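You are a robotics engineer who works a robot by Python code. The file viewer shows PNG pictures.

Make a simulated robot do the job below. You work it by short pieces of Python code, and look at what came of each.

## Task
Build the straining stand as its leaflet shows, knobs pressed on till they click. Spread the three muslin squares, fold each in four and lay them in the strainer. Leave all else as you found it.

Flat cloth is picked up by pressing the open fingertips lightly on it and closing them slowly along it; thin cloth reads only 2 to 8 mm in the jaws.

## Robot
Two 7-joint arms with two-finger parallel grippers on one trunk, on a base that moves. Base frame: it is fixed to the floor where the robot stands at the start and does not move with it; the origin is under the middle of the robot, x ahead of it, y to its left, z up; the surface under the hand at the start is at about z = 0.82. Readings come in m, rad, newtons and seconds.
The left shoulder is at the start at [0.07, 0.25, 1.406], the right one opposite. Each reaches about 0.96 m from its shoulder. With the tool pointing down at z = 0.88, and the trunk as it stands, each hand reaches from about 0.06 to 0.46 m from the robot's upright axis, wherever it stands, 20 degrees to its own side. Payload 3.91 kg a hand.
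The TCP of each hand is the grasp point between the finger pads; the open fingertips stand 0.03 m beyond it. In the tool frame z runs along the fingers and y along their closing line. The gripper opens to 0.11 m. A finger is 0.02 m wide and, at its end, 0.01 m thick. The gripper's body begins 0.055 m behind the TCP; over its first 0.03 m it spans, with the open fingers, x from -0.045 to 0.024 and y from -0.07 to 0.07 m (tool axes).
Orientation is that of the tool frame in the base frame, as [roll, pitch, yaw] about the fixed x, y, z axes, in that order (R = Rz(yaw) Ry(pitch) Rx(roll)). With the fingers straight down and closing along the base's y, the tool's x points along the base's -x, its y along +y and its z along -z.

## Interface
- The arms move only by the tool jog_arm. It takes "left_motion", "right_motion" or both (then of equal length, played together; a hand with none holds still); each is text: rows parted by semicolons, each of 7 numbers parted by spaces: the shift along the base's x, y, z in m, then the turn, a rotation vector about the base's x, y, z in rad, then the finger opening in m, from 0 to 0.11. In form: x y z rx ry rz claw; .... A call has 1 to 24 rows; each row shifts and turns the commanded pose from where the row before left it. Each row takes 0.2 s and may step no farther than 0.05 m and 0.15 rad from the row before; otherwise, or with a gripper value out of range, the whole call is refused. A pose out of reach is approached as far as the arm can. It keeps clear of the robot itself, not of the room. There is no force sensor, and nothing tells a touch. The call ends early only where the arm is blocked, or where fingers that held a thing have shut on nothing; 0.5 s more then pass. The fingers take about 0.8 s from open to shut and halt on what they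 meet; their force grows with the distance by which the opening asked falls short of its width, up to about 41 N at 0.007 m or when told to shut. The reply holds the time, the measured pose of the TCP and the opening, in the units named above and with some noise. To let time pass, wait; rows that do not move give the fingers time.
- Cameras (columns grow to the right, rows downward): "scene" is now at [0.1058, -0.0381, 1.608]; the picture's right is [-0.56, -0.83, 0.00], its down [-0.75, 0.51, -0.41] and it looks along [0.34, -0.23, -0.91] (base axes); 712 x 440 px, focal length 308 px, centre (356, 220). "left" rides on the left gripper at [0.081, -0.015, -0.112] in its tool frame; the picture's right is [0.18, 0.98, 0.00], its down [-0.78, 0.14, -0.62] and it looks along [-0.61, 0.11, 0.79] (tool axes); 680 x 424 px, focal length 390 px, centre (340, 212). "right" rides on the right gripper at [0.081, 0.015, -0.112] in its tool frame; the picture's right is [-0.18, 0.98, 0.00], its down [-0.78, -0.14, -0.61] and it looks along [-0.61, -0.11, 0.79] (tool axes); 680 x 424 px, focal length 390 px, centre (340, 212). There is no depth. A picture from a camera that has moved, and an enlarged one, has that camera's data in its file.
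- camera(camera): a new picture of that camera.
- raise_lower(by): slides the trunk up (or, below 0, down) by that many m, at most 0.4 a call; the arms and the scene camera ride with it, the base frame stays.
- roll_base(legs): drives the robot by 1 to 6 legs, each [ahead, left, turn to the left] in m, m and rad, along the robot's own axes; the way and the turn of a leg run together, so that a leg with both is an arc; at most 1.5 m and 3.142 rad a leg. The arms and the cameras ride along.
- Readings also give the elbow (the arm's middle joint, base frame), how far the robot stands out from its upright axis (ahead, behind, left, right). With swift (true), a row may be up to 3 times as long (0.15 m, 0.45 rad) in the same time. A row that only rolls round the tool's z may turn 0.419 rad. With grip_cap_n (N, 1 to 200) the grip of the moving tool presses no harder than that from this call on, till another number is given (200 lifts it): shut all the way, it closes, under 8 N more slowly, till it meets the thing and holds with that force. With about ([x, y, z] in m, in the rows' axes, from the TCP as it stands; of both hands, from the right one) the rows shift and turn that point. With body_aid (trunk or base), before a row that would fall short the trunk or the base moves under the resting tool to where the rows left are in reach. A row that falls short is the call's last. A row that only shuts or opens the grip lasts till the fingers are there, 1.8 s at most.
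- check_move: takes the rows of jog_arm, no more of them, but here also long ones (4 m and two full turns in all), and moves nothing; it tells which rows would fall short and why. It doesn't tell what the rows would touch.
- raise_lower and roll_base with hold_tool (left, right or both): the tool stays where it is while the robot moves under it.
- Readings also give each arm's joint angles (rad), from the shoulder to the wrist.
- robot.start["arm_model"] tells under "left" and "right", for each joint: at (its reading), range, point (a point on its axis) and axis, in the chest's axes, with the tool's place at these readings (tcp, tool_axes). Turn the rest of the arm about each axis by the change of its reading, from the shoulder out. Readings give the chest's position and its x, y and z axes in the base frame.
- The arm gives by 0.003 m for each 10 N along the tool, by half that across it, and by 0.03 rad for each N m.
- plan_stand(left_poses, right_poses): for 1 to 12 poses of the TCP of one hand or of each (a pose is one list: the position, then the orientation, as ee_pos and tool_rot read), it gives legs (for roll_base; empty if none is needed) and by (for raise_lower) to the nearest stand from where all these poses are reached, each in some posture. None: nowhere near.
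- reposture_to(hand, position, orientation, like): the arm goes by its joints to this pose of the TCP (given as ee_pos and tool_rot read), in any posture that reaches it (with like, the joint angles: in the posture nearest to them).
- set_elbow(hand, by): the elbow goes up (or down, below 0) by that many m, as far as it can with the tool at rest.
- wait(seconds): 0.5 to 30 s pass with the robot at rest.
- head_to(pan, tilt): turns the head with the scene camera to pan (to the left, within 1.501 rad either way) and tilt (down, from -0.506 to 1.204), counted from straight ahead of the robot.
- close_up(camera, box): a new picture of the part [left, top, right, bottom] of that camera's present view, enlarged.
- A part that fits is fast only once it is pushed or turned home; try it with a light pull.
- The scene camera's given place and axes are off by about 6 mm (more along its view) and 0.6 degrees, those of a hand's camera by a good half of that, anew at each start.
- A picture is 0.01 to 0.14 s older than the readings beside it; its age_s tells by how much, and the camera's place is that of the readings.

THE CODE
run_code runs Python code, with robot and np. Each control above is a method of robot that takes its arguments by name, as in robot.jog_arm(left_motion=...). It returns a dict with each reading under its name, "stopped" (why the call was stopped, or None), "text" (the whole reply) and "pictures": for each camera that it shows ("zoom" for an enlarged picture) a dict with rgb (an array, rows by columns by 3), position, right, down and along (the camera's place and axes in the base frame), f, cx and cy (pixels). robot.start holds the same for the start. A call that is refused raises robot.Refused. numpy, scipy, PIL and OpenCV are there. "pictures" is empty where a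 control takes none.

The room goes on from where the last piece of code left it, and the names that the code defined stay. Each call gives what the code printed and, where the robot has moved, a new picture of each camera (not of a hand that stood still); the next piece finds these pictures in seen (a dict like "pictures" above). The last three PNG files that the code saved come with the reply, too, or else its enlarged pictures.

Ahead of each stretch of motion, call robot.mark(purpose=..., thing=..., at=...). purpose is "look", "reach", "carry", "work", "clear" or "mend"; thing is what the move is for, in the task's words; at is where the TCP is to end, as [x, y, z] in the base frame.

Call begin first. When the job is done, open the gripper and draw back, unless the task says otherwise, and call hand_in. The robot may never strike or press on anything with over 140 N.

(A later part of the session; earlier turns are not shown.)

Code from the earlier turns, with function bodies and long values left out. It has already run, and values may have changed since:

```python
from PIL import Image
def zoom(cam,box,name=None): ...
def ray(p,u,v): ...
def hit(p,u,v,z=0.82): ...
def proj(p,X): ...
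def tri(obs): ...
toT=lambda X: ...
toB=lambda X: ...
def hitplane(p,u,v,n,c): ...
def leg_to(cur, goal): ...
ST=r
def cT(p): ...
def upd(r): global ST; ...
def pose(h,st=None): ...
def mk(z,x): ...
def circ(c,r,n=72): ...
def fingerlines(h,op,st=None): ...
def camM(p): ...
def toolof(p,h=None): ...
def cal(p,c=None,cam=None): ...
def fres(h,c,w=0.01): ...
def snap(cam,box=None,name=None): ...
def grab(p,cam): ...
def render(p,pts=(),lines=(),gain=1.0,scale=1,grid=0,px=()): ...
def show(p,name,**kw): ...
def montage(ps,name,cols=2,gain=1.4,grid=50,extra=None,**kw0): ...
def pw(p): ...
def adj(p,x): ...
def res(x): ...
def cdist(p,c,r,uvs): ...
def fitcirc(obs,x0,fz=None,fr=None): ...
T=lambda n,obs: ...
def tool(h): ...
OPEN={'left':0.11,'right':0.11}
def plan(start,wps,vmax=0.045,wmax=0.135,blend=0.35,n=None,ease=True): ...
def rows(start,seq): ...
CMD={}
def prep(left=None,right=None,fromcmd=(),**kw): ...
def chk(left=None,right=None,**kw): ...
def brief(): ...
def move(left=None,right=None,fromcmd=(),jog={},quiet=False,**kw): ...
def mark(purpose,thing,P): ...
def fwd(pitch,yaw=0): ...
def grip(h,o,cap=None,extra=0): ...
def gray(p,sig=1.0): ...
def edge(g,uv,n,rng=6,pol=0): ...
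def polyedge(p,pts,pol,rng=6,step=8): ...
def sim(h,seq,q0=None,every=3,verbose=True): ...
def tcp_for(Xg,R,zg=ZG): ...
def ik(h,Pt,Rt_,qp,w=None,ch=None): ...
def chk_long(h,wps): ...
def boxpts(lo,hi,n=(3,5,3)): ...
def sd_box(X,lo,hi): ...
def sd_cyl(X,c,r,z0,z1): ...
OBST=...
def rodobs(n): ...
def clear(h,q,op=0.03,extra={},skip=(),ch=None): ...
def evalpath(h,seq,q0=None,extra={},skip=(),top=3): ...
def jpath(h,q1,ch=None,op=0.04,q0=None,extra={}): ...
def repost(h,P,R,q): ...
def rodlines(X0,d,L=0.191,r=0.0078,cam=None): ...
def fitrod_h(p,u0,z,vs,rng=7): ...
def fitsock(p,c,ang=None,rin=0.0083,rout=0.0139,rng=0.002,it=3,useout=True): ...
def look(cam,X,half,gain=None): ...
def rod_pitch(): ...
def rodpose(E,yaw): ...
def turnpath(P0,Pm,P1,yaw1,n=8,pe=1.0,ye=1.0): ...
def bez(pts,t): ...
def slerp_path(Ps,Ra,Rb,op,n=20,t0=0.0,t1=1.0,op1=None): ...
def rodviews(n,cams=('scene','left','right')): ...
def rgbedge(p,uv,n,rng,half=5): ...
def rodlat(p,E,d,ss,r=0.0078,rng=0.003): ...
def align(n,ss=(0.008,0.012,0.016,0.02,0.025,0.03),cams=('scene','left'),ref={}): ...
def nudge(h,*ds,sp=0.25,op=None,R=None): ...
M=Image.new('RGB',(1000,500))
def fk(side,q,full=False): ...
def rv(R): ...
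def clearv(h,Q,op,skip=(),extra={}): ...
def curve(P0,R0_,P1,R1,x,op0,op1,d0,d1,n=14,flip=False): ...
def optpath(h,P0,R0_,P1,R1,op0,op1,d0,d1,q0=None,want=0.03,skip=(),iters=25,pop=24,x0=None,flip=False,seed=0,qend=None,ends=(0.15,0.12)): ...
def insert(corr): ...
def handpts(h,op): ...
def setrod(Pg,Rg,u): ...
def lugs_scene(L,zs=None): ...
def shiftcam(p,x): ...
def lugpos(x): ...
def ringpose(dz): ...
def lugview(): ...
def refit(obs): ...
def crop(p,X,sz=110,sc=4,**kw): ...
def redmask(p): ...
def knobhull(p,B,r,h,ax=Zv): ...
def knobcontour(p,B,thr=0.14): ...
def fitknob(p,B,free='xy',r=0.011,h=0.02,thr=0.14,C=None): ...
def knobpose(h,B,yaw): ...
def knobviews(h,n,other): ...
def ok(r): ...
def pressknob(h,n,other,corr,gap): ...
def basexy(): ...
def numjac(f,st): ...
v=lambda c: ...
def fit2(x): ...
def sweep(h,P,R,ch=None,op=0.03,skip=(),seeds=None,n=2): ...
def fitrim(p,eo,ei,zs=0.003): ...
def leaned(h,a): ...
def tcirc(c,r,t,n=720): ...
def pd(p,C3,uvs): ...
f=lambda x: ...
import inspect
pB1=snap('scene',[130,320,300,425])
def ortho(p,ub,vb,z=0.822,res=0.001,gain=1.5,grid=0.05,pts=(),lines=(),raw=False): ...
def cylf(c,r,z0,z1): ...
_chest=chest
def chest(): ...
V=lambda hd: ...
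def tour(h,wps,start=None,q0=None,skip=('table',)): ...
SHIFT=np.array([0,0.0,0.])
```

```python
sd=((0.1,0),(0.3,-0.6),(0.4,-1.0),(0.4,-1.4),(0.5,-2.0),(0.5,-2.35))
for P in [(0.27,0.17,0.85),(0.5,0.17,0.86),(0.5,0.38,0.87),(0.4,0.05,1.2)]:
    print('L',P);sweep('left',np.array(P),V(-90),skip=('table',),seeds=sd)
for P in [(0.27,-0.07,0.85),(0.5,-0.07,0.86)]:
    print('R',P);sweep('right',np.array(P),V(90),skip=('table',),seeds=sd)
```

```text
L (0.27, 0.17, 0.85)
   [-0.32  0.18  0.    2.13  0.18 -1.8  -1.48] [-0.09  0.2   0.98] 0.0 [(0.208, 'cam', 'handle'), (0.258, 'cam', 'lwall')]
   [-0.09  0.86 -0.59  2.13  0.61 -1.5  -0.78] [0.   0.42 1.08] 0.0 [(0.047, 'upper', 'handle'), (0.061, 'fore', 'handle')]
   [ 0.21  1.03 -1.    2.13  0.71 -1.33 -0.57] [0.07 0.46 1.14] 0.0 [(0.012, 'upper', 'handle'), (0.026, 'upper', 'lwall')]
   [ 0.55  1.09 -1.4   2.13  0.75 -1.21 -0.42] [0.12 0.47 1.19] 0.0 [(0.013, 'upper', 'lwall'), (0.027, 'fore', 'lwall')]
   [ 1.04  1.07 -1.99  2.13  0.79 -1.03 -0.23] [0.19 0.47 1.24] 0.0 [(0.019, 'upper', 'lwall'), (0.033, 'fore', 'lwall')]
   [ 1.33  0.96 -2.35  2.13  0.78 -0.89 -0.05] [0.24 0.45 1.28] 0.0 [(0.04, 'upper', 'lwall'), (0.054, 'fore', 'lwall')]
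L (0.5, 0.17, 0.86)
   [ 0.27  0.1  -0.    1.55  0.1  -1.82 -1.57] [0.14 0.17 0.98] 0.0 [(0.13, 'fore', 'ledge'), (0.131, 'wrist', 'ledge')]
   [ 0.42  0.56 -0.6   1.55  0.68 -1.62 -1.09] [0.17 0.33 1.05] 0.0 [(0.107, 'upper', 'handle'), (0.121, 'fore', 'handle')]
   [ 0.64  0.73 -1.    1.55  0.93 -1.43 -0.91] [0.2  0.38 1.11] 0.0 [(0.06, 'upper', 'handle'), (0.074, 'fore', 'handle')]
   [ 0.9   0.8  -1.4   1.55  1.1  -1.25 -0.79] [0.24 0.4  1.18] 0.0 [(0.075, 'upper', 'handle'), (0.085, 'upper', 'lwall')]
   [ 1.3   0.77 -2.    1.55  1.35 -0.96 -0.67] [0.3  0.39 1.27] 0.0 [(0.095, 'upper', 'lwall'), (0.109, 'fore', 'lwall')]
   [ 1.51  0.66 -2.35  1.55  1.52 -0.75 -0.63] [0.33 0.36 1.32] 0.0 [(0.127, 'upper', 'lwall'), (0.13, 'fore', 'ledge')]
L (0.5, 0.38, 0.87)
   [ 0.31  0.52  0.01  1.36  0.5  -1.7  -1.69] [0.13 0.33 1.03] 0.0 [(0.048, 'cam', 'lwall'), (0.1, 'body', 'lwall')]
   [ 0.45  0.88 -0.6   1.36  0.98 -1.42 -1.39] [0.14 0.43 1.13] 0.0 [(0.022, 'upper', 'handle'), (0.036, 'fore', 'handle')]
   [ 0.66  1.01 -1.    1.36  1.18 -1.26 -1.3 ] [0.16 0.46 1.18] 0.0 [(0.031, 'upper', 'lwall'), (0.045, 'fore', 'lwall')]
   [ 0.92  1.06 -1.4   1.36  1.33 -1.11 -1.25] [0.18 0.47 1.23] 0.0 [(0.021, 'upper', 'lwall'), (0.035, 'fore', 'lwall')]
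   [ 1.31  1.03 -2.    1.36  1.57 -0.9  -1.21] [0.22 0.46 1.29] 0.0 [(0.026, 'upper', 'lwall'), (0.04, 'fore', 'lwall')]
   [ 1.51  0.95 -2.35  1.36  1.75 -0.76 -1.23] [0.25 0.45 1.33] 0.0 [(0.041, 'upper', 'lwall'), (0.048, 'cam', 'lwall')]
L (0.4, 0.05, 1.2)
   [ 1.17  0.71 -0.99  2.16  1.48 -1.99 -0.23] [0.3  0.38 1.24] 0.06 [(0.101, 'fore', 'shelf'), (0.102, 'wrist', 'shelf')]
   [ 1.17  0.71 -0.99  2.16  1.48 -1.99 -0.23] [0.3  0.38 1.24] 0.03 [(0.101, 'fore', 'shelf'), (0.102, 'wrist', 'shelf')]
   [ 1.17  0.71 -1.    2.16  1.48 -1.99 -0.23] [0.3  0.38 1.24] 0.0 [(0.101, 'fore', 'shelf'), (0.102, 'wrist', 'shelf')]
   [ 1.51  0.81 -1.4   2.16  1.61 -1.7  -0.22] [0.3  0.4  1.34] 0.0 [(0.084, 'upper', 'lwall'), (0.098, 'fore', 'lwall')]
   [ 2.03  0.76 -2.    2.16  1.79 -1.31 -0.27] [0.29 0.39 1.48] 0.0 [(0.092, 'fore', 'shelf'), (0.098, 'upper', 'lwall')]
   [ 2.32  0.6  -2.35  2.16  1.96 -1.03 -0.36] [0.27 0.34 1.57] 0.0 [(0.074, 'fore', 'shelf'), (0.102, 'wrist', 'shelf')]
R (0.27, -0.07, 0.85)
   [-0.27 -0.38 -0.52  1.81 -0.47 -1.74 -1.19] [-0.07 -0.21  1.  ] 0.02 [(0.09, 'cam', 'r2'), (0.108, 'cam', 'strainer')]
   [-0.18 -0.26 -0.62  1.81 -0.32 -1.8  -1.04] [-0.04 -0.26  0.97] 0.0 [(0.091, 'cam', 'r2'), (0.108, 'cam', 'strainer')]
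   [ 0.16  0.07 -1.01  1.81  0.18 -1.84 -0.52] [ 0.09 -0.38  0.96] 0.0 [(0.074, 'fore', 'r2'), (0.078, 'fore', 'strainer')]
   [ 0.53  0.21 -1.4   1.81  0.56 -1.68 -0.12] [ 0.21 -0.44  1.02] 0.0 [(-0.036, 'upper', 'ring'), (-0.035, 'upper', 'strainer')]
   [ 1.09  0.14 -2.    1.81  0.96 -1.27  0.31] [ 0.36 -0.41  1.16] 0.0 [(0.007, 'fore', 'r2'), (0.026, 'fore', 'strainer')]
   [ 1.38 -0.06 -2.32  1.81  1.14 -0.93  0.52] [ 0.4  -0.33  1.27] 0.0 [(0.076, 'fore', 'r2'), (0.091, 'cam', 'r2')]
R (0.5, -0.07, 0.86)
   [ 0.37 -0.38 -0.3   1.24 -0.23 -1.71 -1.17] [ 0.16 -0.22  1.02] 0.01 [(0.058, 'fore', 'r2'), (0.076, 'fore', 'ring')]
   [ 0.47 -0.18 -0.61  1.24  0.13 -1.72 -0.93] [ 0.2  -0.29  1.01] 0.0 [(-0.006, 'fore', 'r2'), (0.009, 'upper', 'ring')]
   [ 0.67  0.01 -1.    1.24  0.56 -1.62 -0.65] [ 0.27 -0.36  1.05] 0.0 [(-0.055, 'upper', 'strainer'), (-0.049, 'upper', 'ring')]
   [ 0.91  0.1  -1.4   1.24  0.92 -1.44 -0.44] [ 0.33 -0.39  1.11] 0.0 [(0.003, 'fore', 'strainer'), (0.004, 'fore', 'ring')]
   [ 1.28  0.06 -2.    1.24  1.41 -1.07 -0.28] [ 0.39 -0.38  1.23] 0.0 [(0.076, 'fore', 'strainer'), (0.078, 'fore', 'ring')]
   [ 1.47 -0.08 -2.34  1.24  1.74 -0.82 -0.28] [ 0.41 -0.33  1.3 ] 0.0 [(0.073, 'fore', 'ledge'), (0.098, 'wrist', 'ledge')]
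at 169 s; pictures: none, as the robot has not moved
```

```python
for sh in [(0,0,0.06),(0,0,0.10)]:
    SHIFT=np.array(sh);print(sh)
    tour('left',[((0.36,0.0,1.1),V(-30)),((0.25,0.18,0.85),V(-60)),((0.48,-0.05,1.2),V(-45)),((0.28,0.15,0.85),V(-90)),((0.4,0.15,0.97),V(-90)),((0.52,0.15,0.86),V(-90)),((0.45,0.15,0.85),V(0)),((0.45,-0.08,0.86),V(0)),((0.6,0.2,0.87),V(-90)),((0.5,0.38,0.87),V(-90))])
    tour('right',[((0.33,-0.15,1.18),V(50)),((0.28,-0.09,0.85),V(90)),((0.4,-0.09,1.13),V(90)),((0.48,-0.09,1.05),V(90)),((0.28,-0.09,0.85),V(90)),((0.52,-0.09,0.86),V(90)),((0.45,-0.09,0.85),V(0)),((0.4,-0.1,1.22),V(0)),((0.365,-0.40,1.22),V(0)),((0.365,-0.35,1.03),V(0))],skip=('table','strainer'))
SHIFT=np.zeros(3)
```

```text
11 err 0.000 jmargin [1.45 0.94 0.47 0.43 1.36 0.5  2.49] qend [ 1.03  0.91 -2.09  1.96  0.75 -0.93 -0.13] elb [0.23 0.43 1.27] [(('upper', 'lwall'), 0.055), (('body', 'ledge'), 0.067)]
left [0.4  0.15 0.97]   rows 5 err 0.000 jmargin [1.64 1.32 0.48 0.53 1.7  0.94 2.6 ] qend [ 1.33  0.92 -2.    1.95  1.16 -1.06 -0.41] elb [0.26 0.44 1.35] [(('upper', 'lwall'), 0.05), (('fore', 'lwall'), 0.064)]
left [0.52 0.15 0.86]   rows 5 err 0.000 jmargin [1.65 1.04 0.56 0.64 1.51 0.97 2.28] qend [ 1.18  0.64 -1.97  1.35  1.35 -0.9  -0.72] elb [0.31 0.35 1.28] [(('upper', 'lwall'), 0.061), (('fore', 'lwall'), 0.075)]
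left [0.45 0.15 0.85]   rows 13 err 0.000 jmargin [1.79 1.05 0.6  0.96 1.52 1.04 2.01] qend [ 1.04  0.76 -1.84  1.55  1.13 -0.96  0.99] elb [0.27 0.39 1.26] [(('upper', 'lwall'), 0.099), (('fore', 'ledge'), 0.112)]
left [ 0.45 -0.08  0.86]   rows 7 err 0.000 jmargin [1.92 0.72 0.73 0.96 1.75 0.87 1.72] qend [ 1.03  0.31 -1.8   1.43  1.07 -1.14  1.29] elb [0.34 0.23 1.21] [(('upper', 'lwall'), 0.109), (('fore', 'lwall'), 0.123)]
left [0.6  0.2  0.87]   rows 13 err 0.000 jmargin [1.8  0.74 0.68 0.98 1.34 0.88 1.81] qend [ 1.16  0.57 -1.86  1.02  1.52 -0.96 -1.06] elb [0.33 0.33 1.27] [(('fore', 'ledge'), 0.072), (('wrist', 'ledge'), 0.075)]
left [0.5  0.38 0.87]   rows 6 err 0.000 jmargin [1.81 1.02 0.69 1.02 1.32 1.06 1.74] qend [ 1.12  0.96 -1.87  1.22  1.54 -0.85 -1.26] elb [0.23 0.44 1.3 ] [(('upper', 'lwall'), 0.043), (('cam', 'lwall'), 0.048)]
right [ 0.33 -0.15  1.18]   rows 10 err 0.000 jmargin [1.4  0.82 0.83 0.01 1.37 0.54 1.98] qend [ 1.56  0.41 -1.7   2.19  1.49 -1.47  0.91] elb [ 0.39 -0.51  1.41] [(('upper', 'shelf'), 0.074), (('fore', 'shelf'), 0.088)]
right [ 0.28 -0.09  0.85]   rows 9 err 0.000 jmargin [1.44 0.51 0.41 0.34 1.43 0.56 2.13] qend [ 1.11  0.11 -2.15  1.69  0.96 -1.08  0.32] elb [ 0.36 -0.4   1.23] [(('fore', 'r2'), 0.033), (('fore', 'ring'), 0.055)]
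right [ 0.4  -0.09  1.13]   rows 8 err 0.000 jmargin [1.39 0.53 0.43 0.63 1.37 0.68 2.7 ] qend [ 1.57  0.24 -1.83  1.87  1.5  -1.33  0.07] elb [ 0.4  -0.45  1.41] [(('fore', 'r2'), 0.05), (('cam', 'r2'), 0.063)]
right [ 0.48 -0.09  1.05]   rows 4 err 0.000 jmargin [1.42 0.6  0.68 0.69 1.38 0.7  2.84] qend [ 1.46  0.2  -1.88  1.57  1.45 -1.24 -0.16] elb [ 0.4  -0.43  1.36] [(('body', 'ledge'), 0.049), (('wrist', 'ledge'), 0.058)]
right [ 0.28 -0.09  0.85]   rows 8 err 0.000 jmargin [1.53 0.51 0.41 0.8  1.44 0.79 2.69] qend [ 1.11  0.11 -2.15  1.69  0.95 -1.08  0.32] elb [ 0.36 -0.4   1.23] [(('fore', 'r2'), 0.033), (('fore', 'ring'), 0.055)]
right [ 0.52 -0.09  0.86]   rows 7 err 0.000 jmargin [1.78 0.43 0.42 0.86 1.46 0.95 2.59] qend [ 1.17  0.03 -2.01  1.05  1.41 -1.   -0.41] elb [ 0.38 -0.37  1.25] [(('fore', 'r2'), 0.039), (('fore', 'ring'), 0.056)]
right [ 0.45 -0.09  0.85]   rows 13 err 0.000 jmargin [1.79 0.44 0.56 1.03 1.46 0.95 1.64] qend [ 1.1   0.11 -1.94  1.28  1.19 -1.06  1.36] elb [ 0.36 -0.4   1.23] [(('fore', 'ring'), 0.055), (('fore', 'ledge'), 0.075)]
right [ 0.4  -0.1   1.22]   rows 10 err 0.000 jmargin [1.36 0.54 0.63 0.59 1.27 0.49 1.38] qend [ 1.61  0.3  -1.62  1.92  1.59 -1.52  1.63] elb [ 0.4  -0.47  1.43] [(('upper', 'shelf'), 0.051), (('fore', 'shelf'), 0.065)]
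right [ 0.36 -0.4   1.22]   rows 8 err 0.000 jmargin [1.33 0.76 0.91 0.22 1.27 0.48 1.39] qend [ 1.63  1.15 -1.66  2.29  1.57 -1.53  1.15] elb [ 0.19 -0.73  1.42] [(('upper', 'shelf'), 0.054), (('fore', 'shelf'), 0.068)]
right [ 0.36 -0.35  1.03]   rows 6 err 0.000 jmargin [1.37 1.34 0.71 0.22 1.34 0.51 1.7 ] qend [ 1.3   0.94 -1.85  2.15  1.15 -1.25  1.3 ] elb [ 0.26 -0.68  1.34] [(('fing', 'ring'), 0.029), (('body', 'r2'), 0.041)]
(0, 0, 0.1)
left [0.36 0.   1.1 ]   rows 9 err 0.000 jmargin [1.59 0.36 0.82 0.36 1.68 0.28 1.08] qend [ 1.28  0.67 -1.74  2.14  1.19 -1.4   0.99] elb [0.32 0.36 1.36] [(('upper', 'shelf'), 0.098), (('fore', 'shelf'), 0.112)]
left [0.25 0.18 0.85]   rows 9 err 0.000 jmargin [1.71 1.1  0.45 0.36 1.72 0.63 2.05] qend [ 0.94  0.94 -2.12  1.9   0.65 -0.84  0.41] elb [0.21 0.44 1.3 ] [(('upper', 'lwall'), 0.047), (('fore', 'lwall'), 0.061)]
left [ 0.48 -0.05  1.2 ]   rows 12 err 0.000 jmargin [1.45 0.9  0.46 0.46 1.37 0.55 2.46] qend [ 1.52  0.5  -1.68  1.82  1.5  -1.45  0.54] elb [0.37 0.3  1.43] [(('upper', 'lwall'), 0.049), (('upper', 'shelf'), 0.062)]
left [0.28 0.15 0.85]   rows 11 err 0.000 jmargin [1.47 0.93 0.4  0.5  1.4  0.58 2.49] qend [ 1.02  0.83 -2.17  1.85  0.72 -0.84 -0.08] elb [0.24 0.41 1.3 ] [(('body', 'ledge'), 0.067), (('upper', 'shelf'), 0.072)]
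left [0.4  0.15 0.97]   rows 5 err 0.000 jmargin [1.63 1.24 0.4  0.62 1.72 1.05 2.63] qend [ 1.34  0.86 -2.11  1.87  1.14 -0.95 -0.37] elb [0.27 0.42 1.38] [(('upper', 'lwall'), 0.068), (('fore', 'lwall'), 0.082)]
left [0.52 0.15 0.86]   rows 5 err 0.000 jmargin [1.65 0.97 0.46 0.72 1.45 1.08 2.25] qend [ 1.16  0.57 -2.05  1.24  1.41 -0.81 -0.75] elb [0.32 0.33 1.31] [(('upper', 'lwall'), 0.078), (('fore', 'lwall'), 0.092)]
left [0.45 0.15 0.85]   rows 13 err 0.000 jmargin [1.81 0.98 0.51 1.07 1.46 1.15 2.01] qend [ 1.05  0.69 -1.95  1.44  1.16 -0.85  0.99] elb [0.28 0.37 1.29] [(('fore', 'ledge'), 0.112), (('wrist', 'ledge'), 0.113)]
left [ 0.45 -0.08  0.86]   rows 7 err 0.000 jmargin [1.92 0.66 0.62 1.07 1.72 0.98 1.72] qend [ 1.03  0.26 -1.9   1.32  1.11 -1.03  1.28] elb [0.34 0.21 1.25] [(('fore', 'ledge'), 0.127), (('upper', 'lwall'), 0.13)]
left [0.6  0.2  0.87]   rows 13 err 0.000 jmargin [1.83 0.68 0.59 0.85 1.27 0.99 1.82] qend [ 1.12  0.5  -1.9   0.88  1.59 -0.89 -1.13] elb [0.33 0.31 1.29] [(('fore', 'ledge'), 0.07), (('wrist', 'ledge'), 0.075)]
left [0.5  0.38 0.87]   rows 6 err 0.000 jmargin [1.85 0.95 0.64 0.89 1.25 1.13 1.69] qend [ 1.08  0.89 -1.92  1.1   1.61 -0.78 -1.32] elb [0.24 0.43 1.32] [(('cam', 'lwall'), 0.048), (('upper', 'lwall'), 0.062)]
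right [ 0.33 -0.15  1.18]   rows 10 err 0.000 jmargin [1.41 0.81 0.8  0.02 1.47 0.57 1.97] qend [ 1.5   0.41 -1.75  2.17  1.4  -1.43  0.9 ] elb [ 0.39 -0.51  1.42] [(('upper', 'shelf'), 0.062), (('fore', 'shelf'), 0.076)]
right [ 0.28 -0.09  0.85]   rows 9 err 0.000 jmargin [1.5  0.49 0.38 0.36 1.52 0.6  2.13] qend [ 1.04  0.09 -2.18  1.59  0.93 -1.02  0.29] elb [ 0.35 -0.39  1.24] [(('fore', 'r2'), 0.041), (('cam', 'r2'), 0.056)]
right [ 0.4  -0.09  1.13]   rows 8 err 0.000 jmargin [1.44 0.5  0.4  0.67 1.43 0.73 2.72] qend [ 1.52  0.23 -1.88  1.84  1.44 -1.28  0.07] elb [ 0.41 -0.44  1.43] [(('upper', 'shelf'), 0.047), (('fore', 'r2'), 0.056)]
right [ 0.48 -0.09  1.05]   rows 4 err 0.000 jmargin [1.46 0.58 0.64 0.73 1.43 0.75 2.83] qend [ 1.41  0.18 -1.93  1.52  1.42 -1.18 -0.17] elb [ 0.4  -0.42  1.38] [(('body', 'ledge'), 0.049), (('upper', 'shelf'), 0.055)]
right [ 0.28 -0.09  0.85]   rows 8 err 0.000 jmargin [1.58 0.49 0.38 0.89 1.48 0.84 2.72] qend [ 1.04  0.09 -2.18  1.59  0.93 -1.02  0.29] elb [ 0.35 -0.39  1.24] [(('fore', 'r2'), 0.041), (('fore', 'ring'), 0.065)]
right [ 0.52 -0.09  0.86]   rows 7 err 0.000 jmargin [1.85 0.39 0.39 0.88 1.45 1.01 2.52] qend [ 1.1  -0.01 -2.02  0.92  1.42 -0.95 -0.48] elb [ 0.36 -0.35  1.27] [(('fore', 'r2'), 0.046), (('fore', 'ring'), 0.066)]
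right [ 0.45 -0.09  0.85]   rows 13 err 0.000 jmargin [1.87 0.39 0.54 0.89 1.45 1.01 1.69] qend [ 1.04  0.07 -1.98  1.16  1.19 -1.    1.31] elb [ 0.35 -0.38  1.25] [(('fore', 'ring'), 0.066), (('fore', 'ledge'), 0.076)]
right [ 0.4  -0.1   1.22]   rows 10 err 0.000 jmargin [1.4  0.5  0.6  0.6  1.33 0.55 1.37] qend [ 1.57  0.29 -1.69  1.92  1.53 -1.46  1.63] elb [ 0.4  -0.47  1.45] [(('upper', 'shelf'), 0.03), (('fore', 'shelf'), 0.044)]
right [ 0.36 -0.4   1.22]   rows 8 err 0.000 jmargin [1.35 0.76 0.8  0.23 1.34 0.55 1.38] qend [ 1.62  1.14 -1.77  2.29  1.48 -1.44  1.15] elb [ 0.2  -0.73  1.46] [(('upper', 'shelf'), 0.033), (('fore', 'shelf'), 0.047)]
right [ 0.36 -0.35  1.03]   rows 6 err 0.000 jmargin [1.39 1.3  0.63 0.24 1.43 0.6  1.68] qend [ 1.28  0.9  -1.94  2.08  1.09 -1.17  1.32] elb [ 0.26 -0.67  1.37] [(('fing', 'ring'), 0.029), (('body', 'r2'), 0.041)]
at 169 s; pictures: none, as the robot has not moved
```

```python
mark('clear','strainer',tool('left')[0]+[0,0,0.07])
upd(robot.raise_lower(by=0.07))
for h in ['left','right']: CMD[h]=tool(h)
brief()
P0,R0_=tool('left');P1=np.array([0.255,0.165,0.985])
w=slerp_path([P0,P0+[0.02,0.2,0],P1+[0.05,-0.05,0.14],P1],R0_,V(0),0.028,op1=0.05)
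evalpath('left',plan((P0,R0_,0.028),w),top=4)
r=chk(left=w)
pB2=snap('scene',[140,320,310,425])
```

```text
left [ 0.3441 -0.2859  1.206 ] z [ 0.4189 -0.0738 -0.905 ] x [-0.908  -0.0359 -0.4174] open 0.0278 q [1.393, -0.093, -1.571, 1.927, 0.977, -1.752, 1.974] elb [0.4016 0.0722 1.355 ]
right [ 0.3467 -0.5241  1.205 ] z [ 0.4249  0.0773 -0.9019] x [-0.9052  0.0351 -0.4234] open 0.0276 q [1.564, 1.705, -1.737, 2.443, 1.173, -1.089, 0.845] elb [-0.0205 -0.7713  1.422 ]
   rows 14 err 0.000 jmargin [1.58 0.37 0.74 0.07 1.81 0.26 1.04] qend [ 1.    1.17 -1.83  2.3   0.83 -1.19  1.31] elb [0.15 0.49 1.33] [(('upper', 'lwall'), 0.0), (('fore', 'lwall'), 0.014), (('upper', 'shelf'), 0.122), (('fing', 'r2'), 0.122)]
14 rows: every row is in reach
at 171 s; pictures: scene, right, left, 843_zoom.png
```

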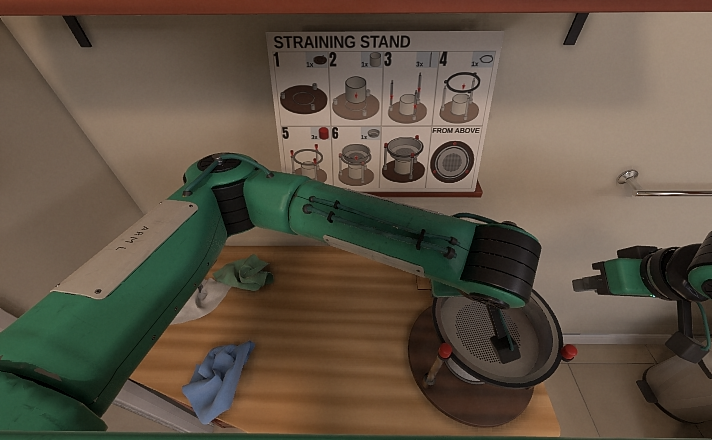

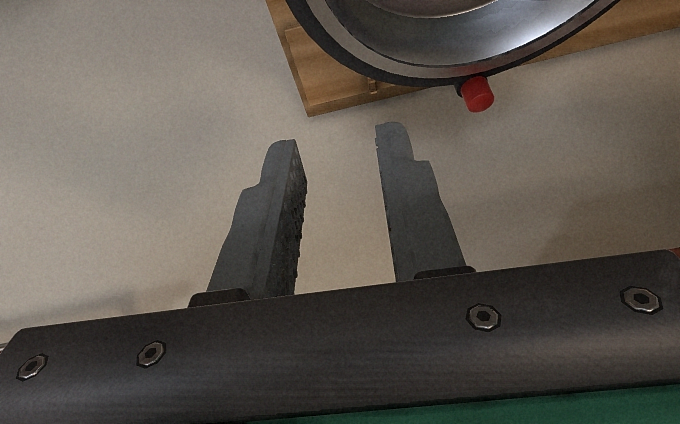

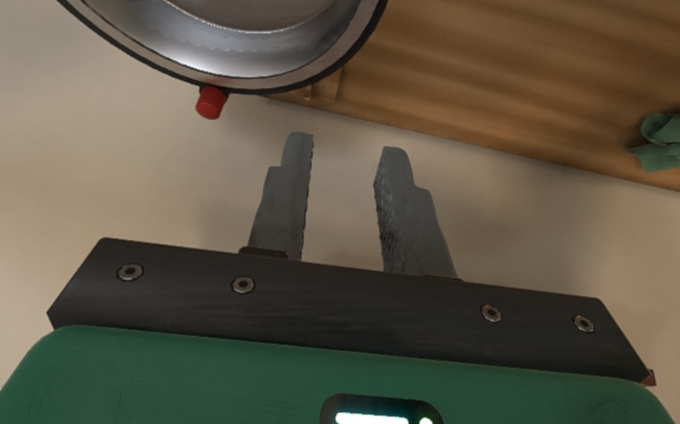

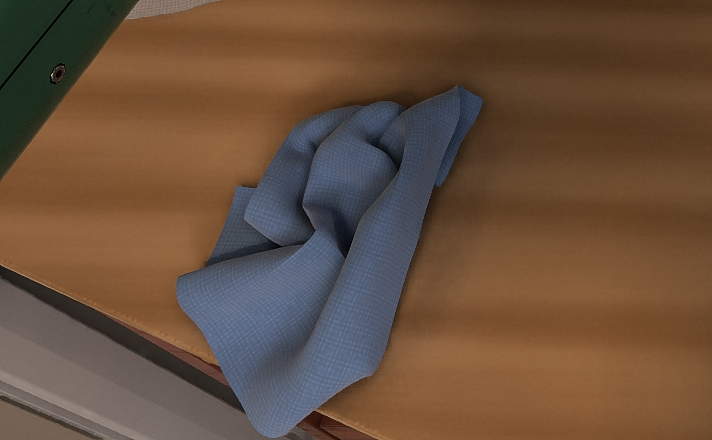

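```python
P0,R0_=tool('left');P1=np.array([0.285,0.115,0.945])
w=slerp_path([P0,P0+[0.02,0.22,0],P1+[0.06,-0.03,0.15],P1],R0_,V(25),0.028,op1=0.05)
evalpath('left',plan((P0,R0_,0.028),w),top=4)
r=chk(left=w)
if ok(r):
    mark('reach','blue muslin square',P1)
    move(left=w)
    pl=snap('left');ps=snap('scene')
    pB3=look('left',[0.31,0.22,0.83],0.12)
    show(pB3,'a.png',gain=1.6,scale=1.6,grid=50)
```

```text
rows 13 err 0.000 jmargin [1.58 0.37 0.82 0.17 1.83 0.25 1.02] qend [ 0.91  0.97 -1.75  2.16  0.82 -1.22  1.8 ] elb [0.2  0.45 1.27] [(('upper', 'lwall'), 0.04), (('fore', 'lwall'), 0.054), (('fing', 'table'), 0.095), (('upper', 'shelf'), 0.122)]
13 rows: every row is in reach
13 rows, t 173.9
left [0.284  0.1161 0.946 ] z [ 0.0017  0.0034 -1.    ] x [-0.9085 -0.4179 -0.003 ] open 0.0487 q [0.915, 0.977, -1.754, 2.173, 0.812, -1.23, 1.799] elb [0.1979 0.449  1.2751]
right [ 0.3468 -0.5235  1.2059] z [ 0.4251  0.0766 -0.9019] x [-0.9051  0.035  -0.4237] open 0.0276 q [1.566, 1.707, -1.735, 2.44, 1.18, -1.091, 0.836] elb [-0.0218 -0.7708  1.4208]
at 174 s; pictures: scene, left, a.png
```

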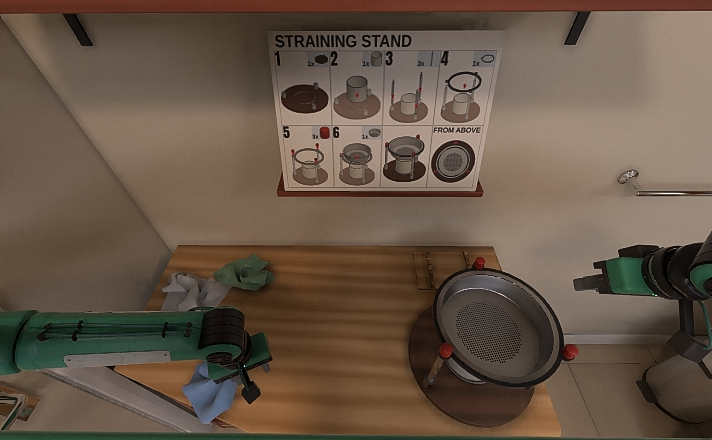

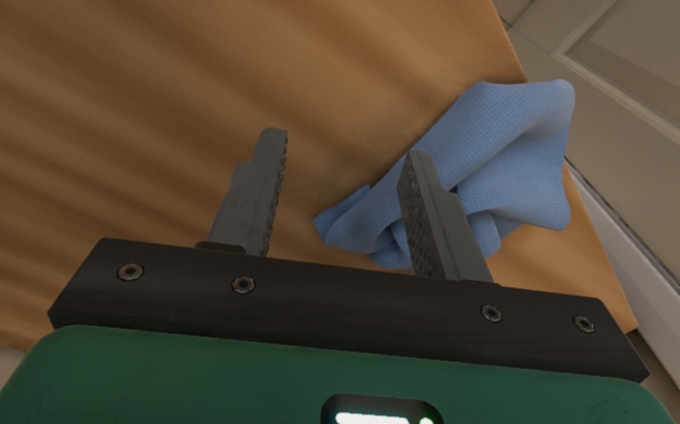

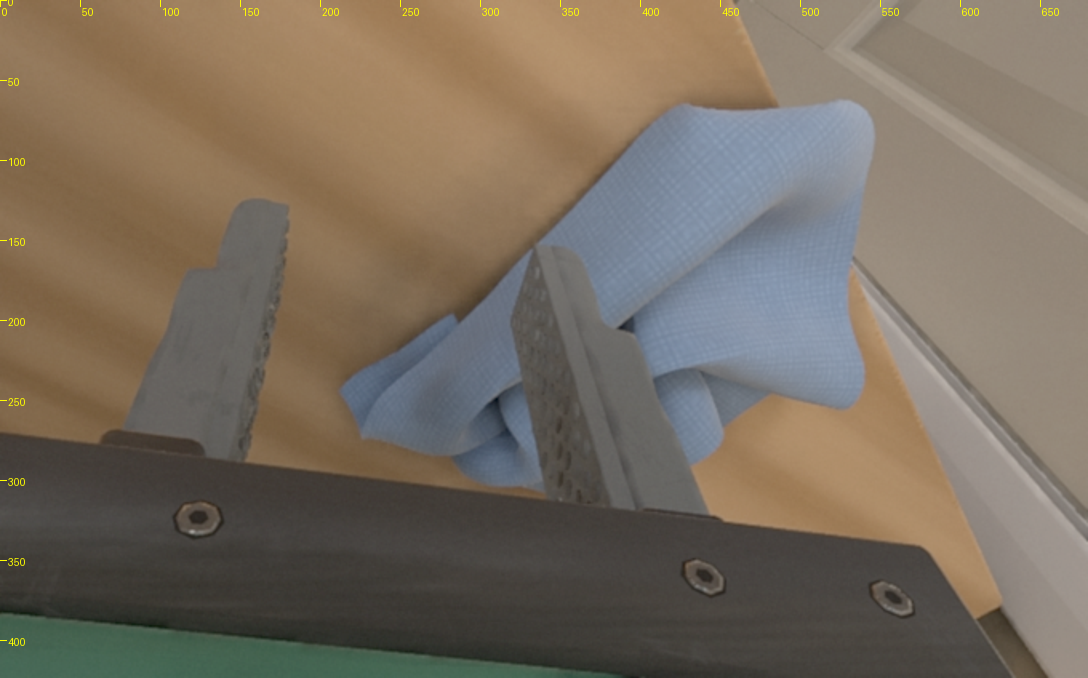

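```python
a=snap('left',[440,60,600,160]);b=snap('left',[295,165,415,275-35]);c=snap('left',[440,160,600,260]);d=snap('scene',[160,355,280,429])
pB4,pB5,pB6,pB7=a,b,c,d
montage([a,b,c,d],'a.png',gain=1.3)
pG2=snap('scene',[150,240,285,324])
show(pG2,'b.png',gain=1.6,scale=1.8,grid=50)
```

```text
at 174 s; pictures: a.png, b.png
```

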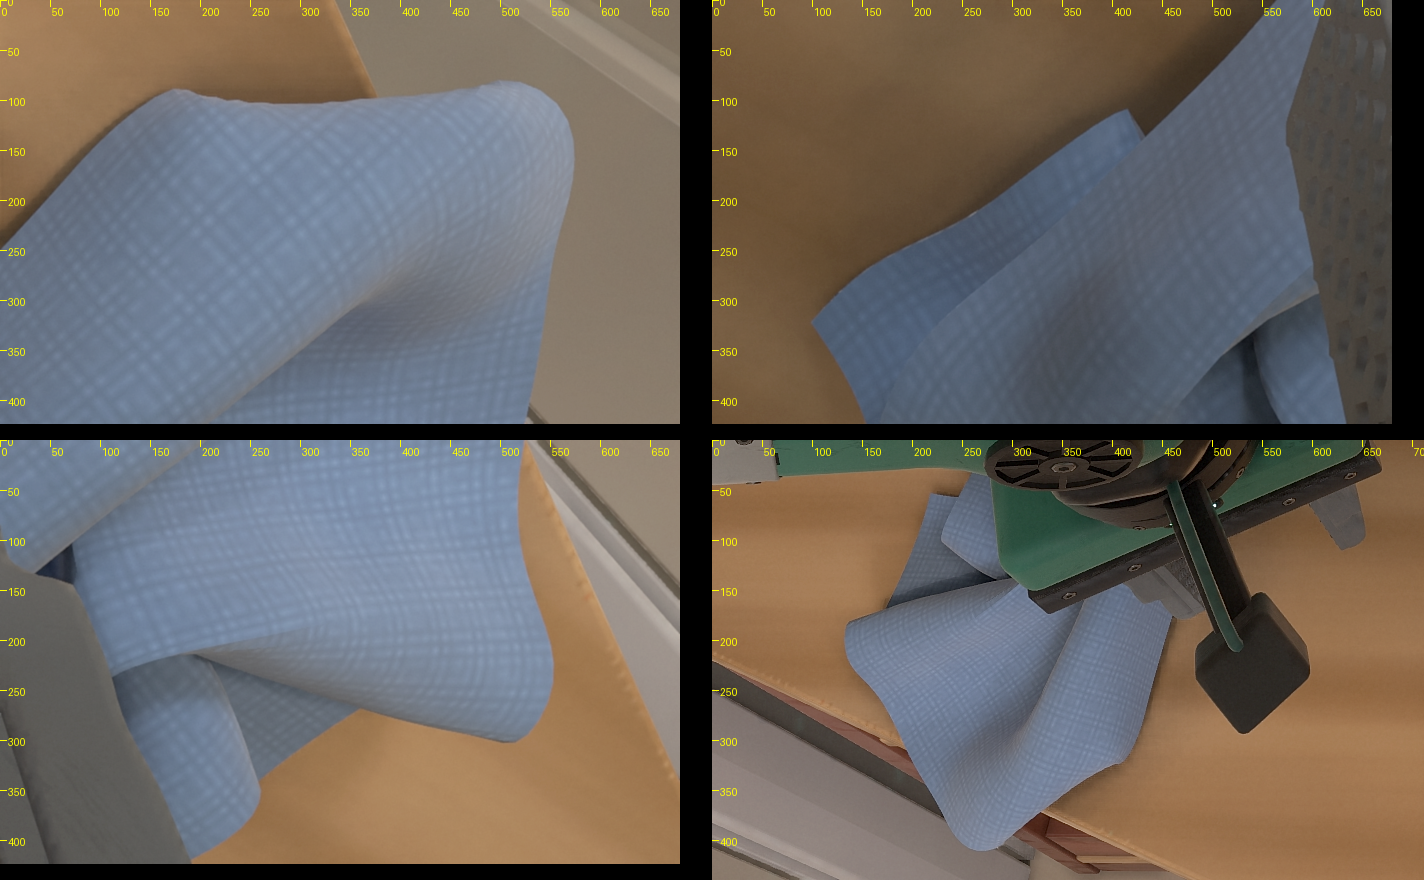

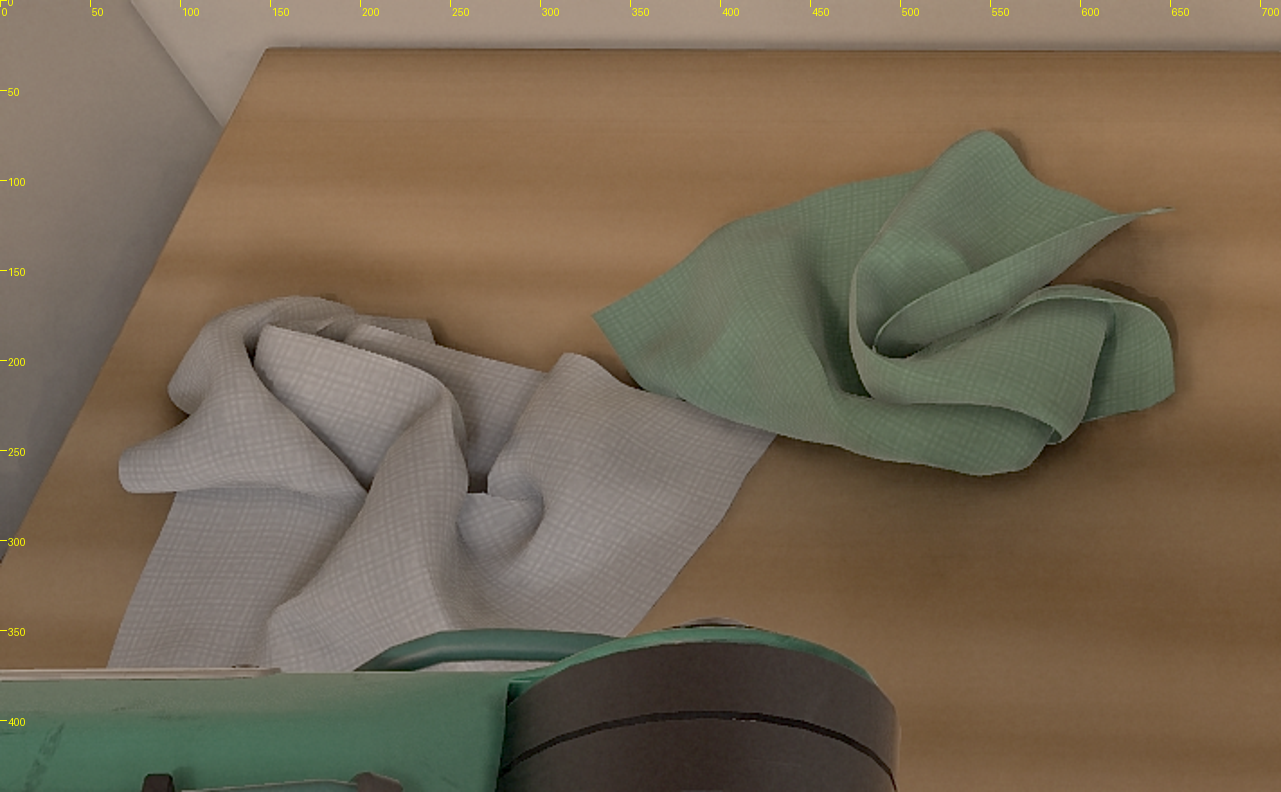

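```python
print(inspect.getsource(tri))
pairs={'C':((495,55),(100,320)),'e1':((448,144),(415,110)),'A':((375,340),None)}
print('C',tri([(pB1,495,55),(pB5,100,320)]) if True else 0)
print('e1',tri([(pB1,448,144),(pB5,415,110)]))
print('f',tri([(pB1,470,38),(pB3,226,273)]))
print('A',tri([(pB1,373,342),(pB4,175,90)]))
print(hit(pB1,495,55,0.822),hit(pB5,100,320,0.822))
ims=[ortho(q,(0.30,0.44),(0.11,0.25),z=0.826,res=0.00025,grid=0.02,gain=1.8) for q in (pB1,pB3)]
M=Image.new('RGB',(1120,560));M.paste(ims[0],(0,0));M.paste(ims[1],(560,0));M.save('a.png')
```

```text
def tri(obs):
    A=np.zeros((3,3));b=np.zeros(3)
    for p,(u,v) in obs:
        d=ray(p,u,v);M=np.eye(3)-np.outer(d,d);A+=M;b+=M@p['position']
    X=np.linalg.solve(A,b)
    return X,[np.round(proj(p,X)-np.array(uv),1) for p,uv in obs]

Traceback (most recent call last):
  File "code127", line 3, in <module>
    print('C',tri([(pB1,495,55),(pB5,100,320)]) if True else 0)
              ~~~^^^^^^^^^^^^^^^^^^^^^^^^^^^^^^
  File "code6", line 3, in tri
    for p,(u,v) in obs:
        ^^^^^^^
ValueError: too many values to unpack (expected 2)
at 174 s; pictures: none, as the robot has not moved
```

```python
print('C',tri([(pB1,(495,55)),(pB5,(100,320))]))
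print('e1',tri([(pB1,(448,144)),(pB5,(415,110))]))
print('f',tri([(pB1,(470,38)),(pB3,(226,273))]))
print('A',tri([(pB1,(373,342)),(pB4,(175,90))]))
print(hit(pB1,495,55,0.822),hit(pB5,100,320,0.822))
def side(ims,name):
    M=Image.new('RGB',(sum(i.width for i in ims),max(i.height for i in ims)));x=0
    for i in ims: M.paste(i,(x,0));x+=i.width
    M.save(name)
side([ortho(q,(0.30,0.44),(0.11,0.25),z=0.826,res=0.00025,grid=0.02,gain=1.8) for q in (pB1,pB3)],'a.png')
```

```text
C (array([0.3938, 0.1618, 0.8134]), [array([-1.6,  0. ]), array([-5.3, -3.5])])
e1 (array([0.3416, 0.178 , 0.8101]), [array([-3.4,  1.1]), array([-12.9,  -3.5])])
f (array([0.3968, 0.1741, 0.8301]), [array([-3. ,  0.4]), array([-2.4, -1.1])])
A (array([0.2342, 0.1762, 0.84  ]), [array([-0.6, -0.4]), array([-0.7, -2.7])])
[0.3901 0.1577 0.822 ] [0.3877 0.1594 0.822 ]
at 174 s; pictures: a.png
```

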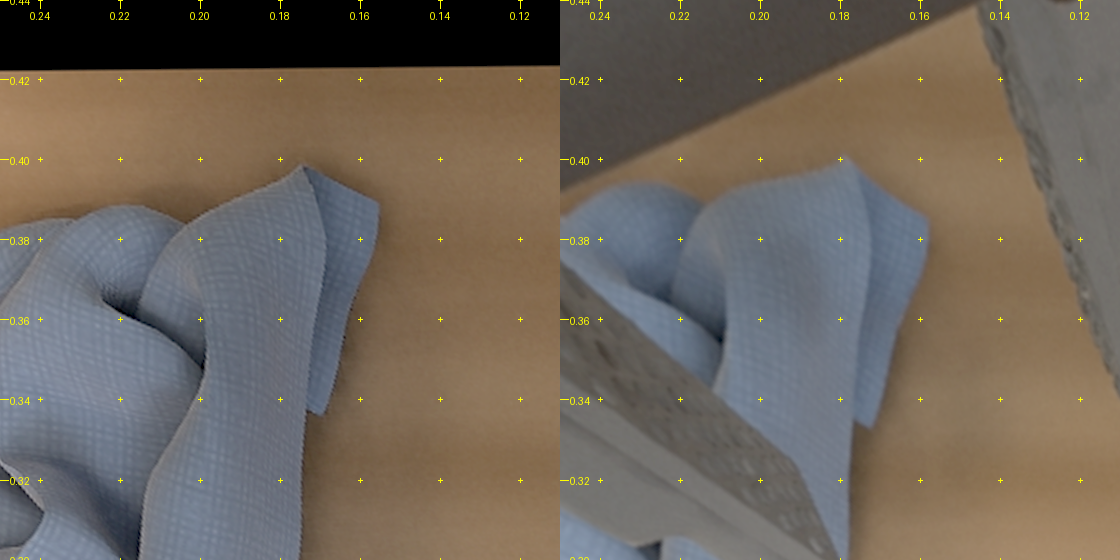

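```python
P0,R0_=tool('left');G=np.array([0.378,0.170,0.848]);RG=V(-10)
w=slerp_path([P0,P0+[0.05,0.03,0.0],G+[0,0,0.08],G+[0,0,0.025]],R0_,RG,0.05,op1=0.038,t1=0.85)+[(G,RG,0.038,0.3)]
evalpath('left',plan((P0,R0_,0.05),w),top=3,skip=('table',))
mark('reach','blue muslin square',G)
move(left=w)
def dev(h):
    P,R=tool(h);print(h,'meas-cmd mm',((P-CMD[h][0])*1000).round(1),'rot',rv(R@CMD[h][1].T).round(3),'open',ST[h+'_opening'],'z',round(P[2],4))
dev('left')
a=snap('left',[200,50,480,225]);b=look('scene',G-[0,0,0.02],0.05)
montage([a,b],'a.png',gain=1.6)
```

```text
rows 8 err 0.000 jmargin [1.94 1.27 0.71 0.38 1.87 0.8  1.32] qend [ 0.97  0.87 -1.85  1.71  0.97 -0.94  0.93] elb [0.23 0.42 1.26] [(('upper', 'lwall'), 0.035), (('fore', 'lwall'), 0.049), (('upper', 'handle'), 0.137)]
8 rows, t 175.8
left [0.3777 0.1698 0.8501] z [ 0.0017 -0.0022 -1.    ] x [-0.9855  0.1699 -0.0021] open 0.0379 q [0.979, 0.878, -1.868, 1.728, 0.972, -0.937, 0.939] elb [0.2311 0.4242 1.269 ]
right [ 0.3459 -0.5238  1.2061] z [ 0.4258  0.0768 -0.9016] x [-0.9048  0.0351 -0.4243] open 0.0276 q [1.566, 1.709, -1.735, 2.44, 1.178, -1.089, 0.838] elb [-0.0218 -0.7708  1.4219]
left meas-cmd mm [-0.3 -0.2  2.1] rot [-0.002 -0.002  0.004] open 0.0379 z 0.8501
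at 176 s; pictures: scene, left, a.png
```

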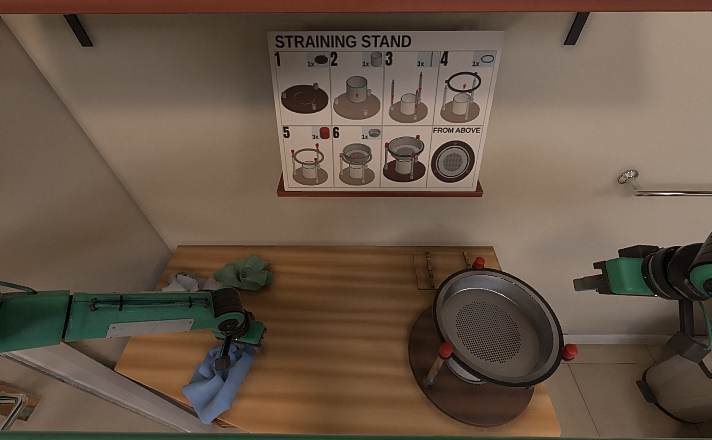

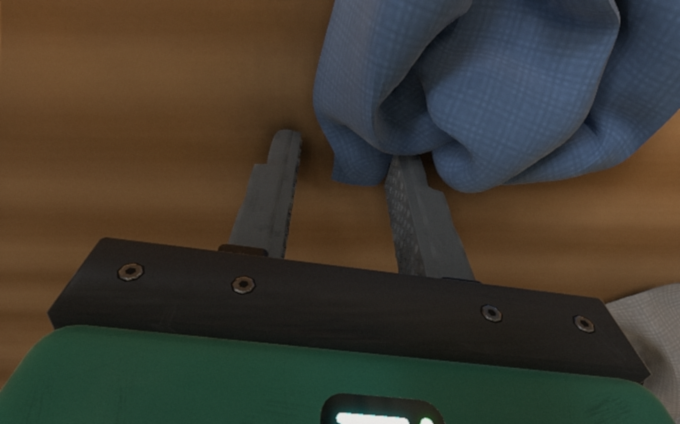

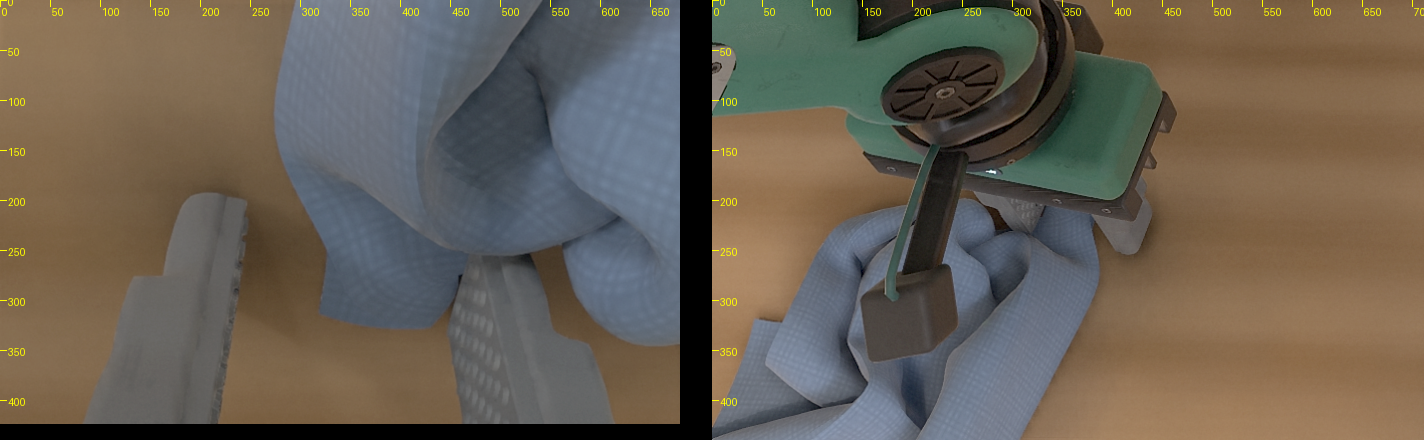

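```python
def pinch(hs,steps=None):
    hs=[hs] if isinstance(hs,str) else hs
    o0=max(OPEN[h] for h in hs);n=max(2,int(round((o0-0.013)/0.008)))
    kw={h+'_motion':'; '.join('0 0 0 0 0 0 %.4f'%o for o in list(np.linspace(OPEN[h],0.013,n+1)[1:])+[0]) for h in hs}
    r=upd(robot.jog_arm(**kw))
    for h in hs: OPEN[h]=0.0;dev(h)
    print('t',r['time_s'],r['stopped'])
mark('reach','blue muslin square',G)
pinch('left')
a=snap('left',[200,50,480,225]);b=look('scene',G-[0,0,0.02],0.05)
montage([a,b],'a.png',gain=1.6)
```

```text
left meas-cmd mm [2.1 0.4 4.8] rot [-0.003 -0.004 -0.001] open 0.0029 z 0.8528
t 178.1 None
at 178 s; pictures: scene, left, a.png
```

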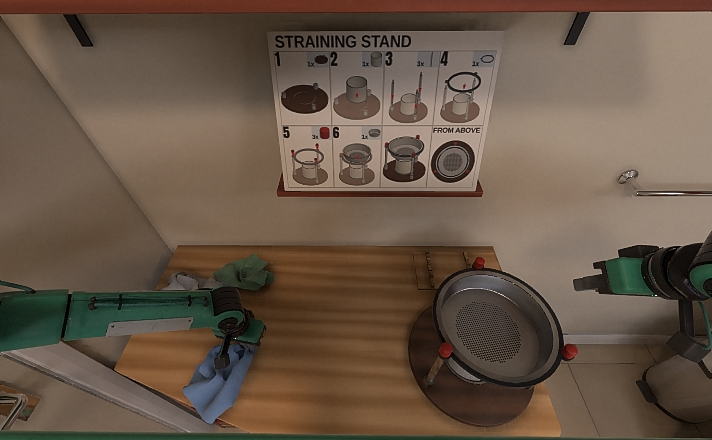

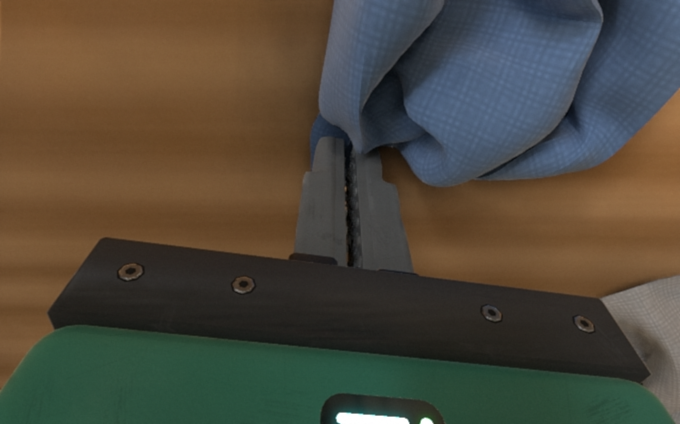

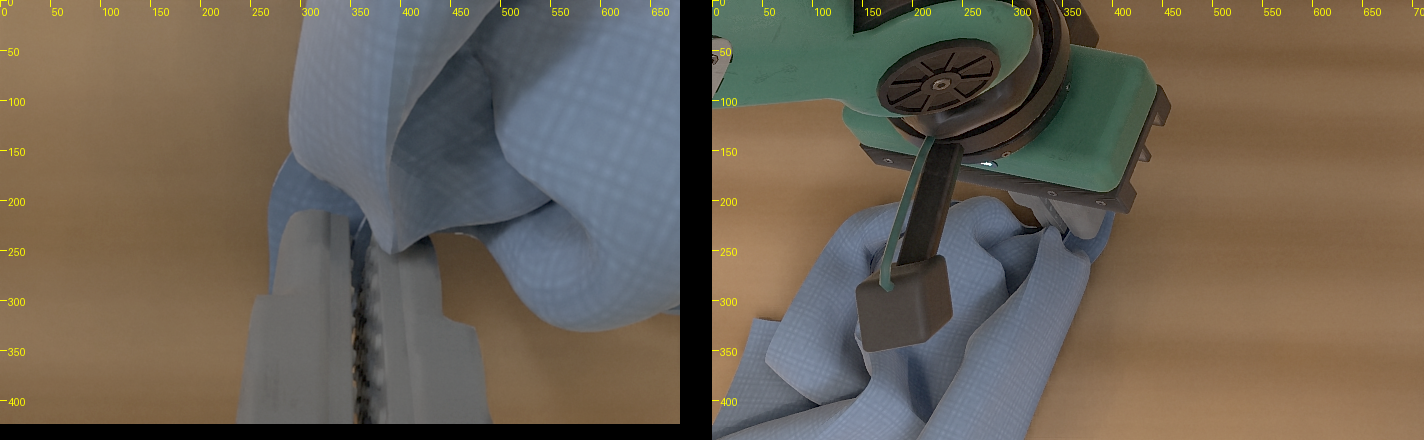

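```python
mark('carry','blue muslin square',G+[0.01,-0.03,0.07])
move(left=[(G+[0,0,0.02],RG,0,0.3),(G+[0.005,-0.015,0.07],RG,0,0.5)],fromcmd=['left'])
dev('left')
a=snap('left',[200,50,480,225]);b=look('scene',G+[-0.02,0,0.02],0.1)
montage([a,b],'a.png',gain=1.6)
```

```text
5 rows, t 179.6
left [0.383  0.1545 0.918 ] z [-0.0013 -0.007  -1.    ] x [-0.9848  0.1739  0.0001] open 0.0019 q [1.073, 0.929, -1.84, 1.88, 1.026, -1.058, 0.962] elb [0.2322 0.4374 1.2989]
right [ 0.3467 -0.5235  1.206 ] z [ 0.4251  0.0767 -0.9019] x [-0.9052  0.0349 -0.4236] open 0.0276 q [1.566, 1.709, -1.737, 2.44, 1.176, -1.089, 0.838] elb [-0.0218 -0.7708  1.4219]
left meas-cmd mm [ 0.  -0.5 -0. ] rot [-0.007  0.001 -0.   ] open 0.0019 z 0.918
at 180 s; pictures: scene, left, a.png
```

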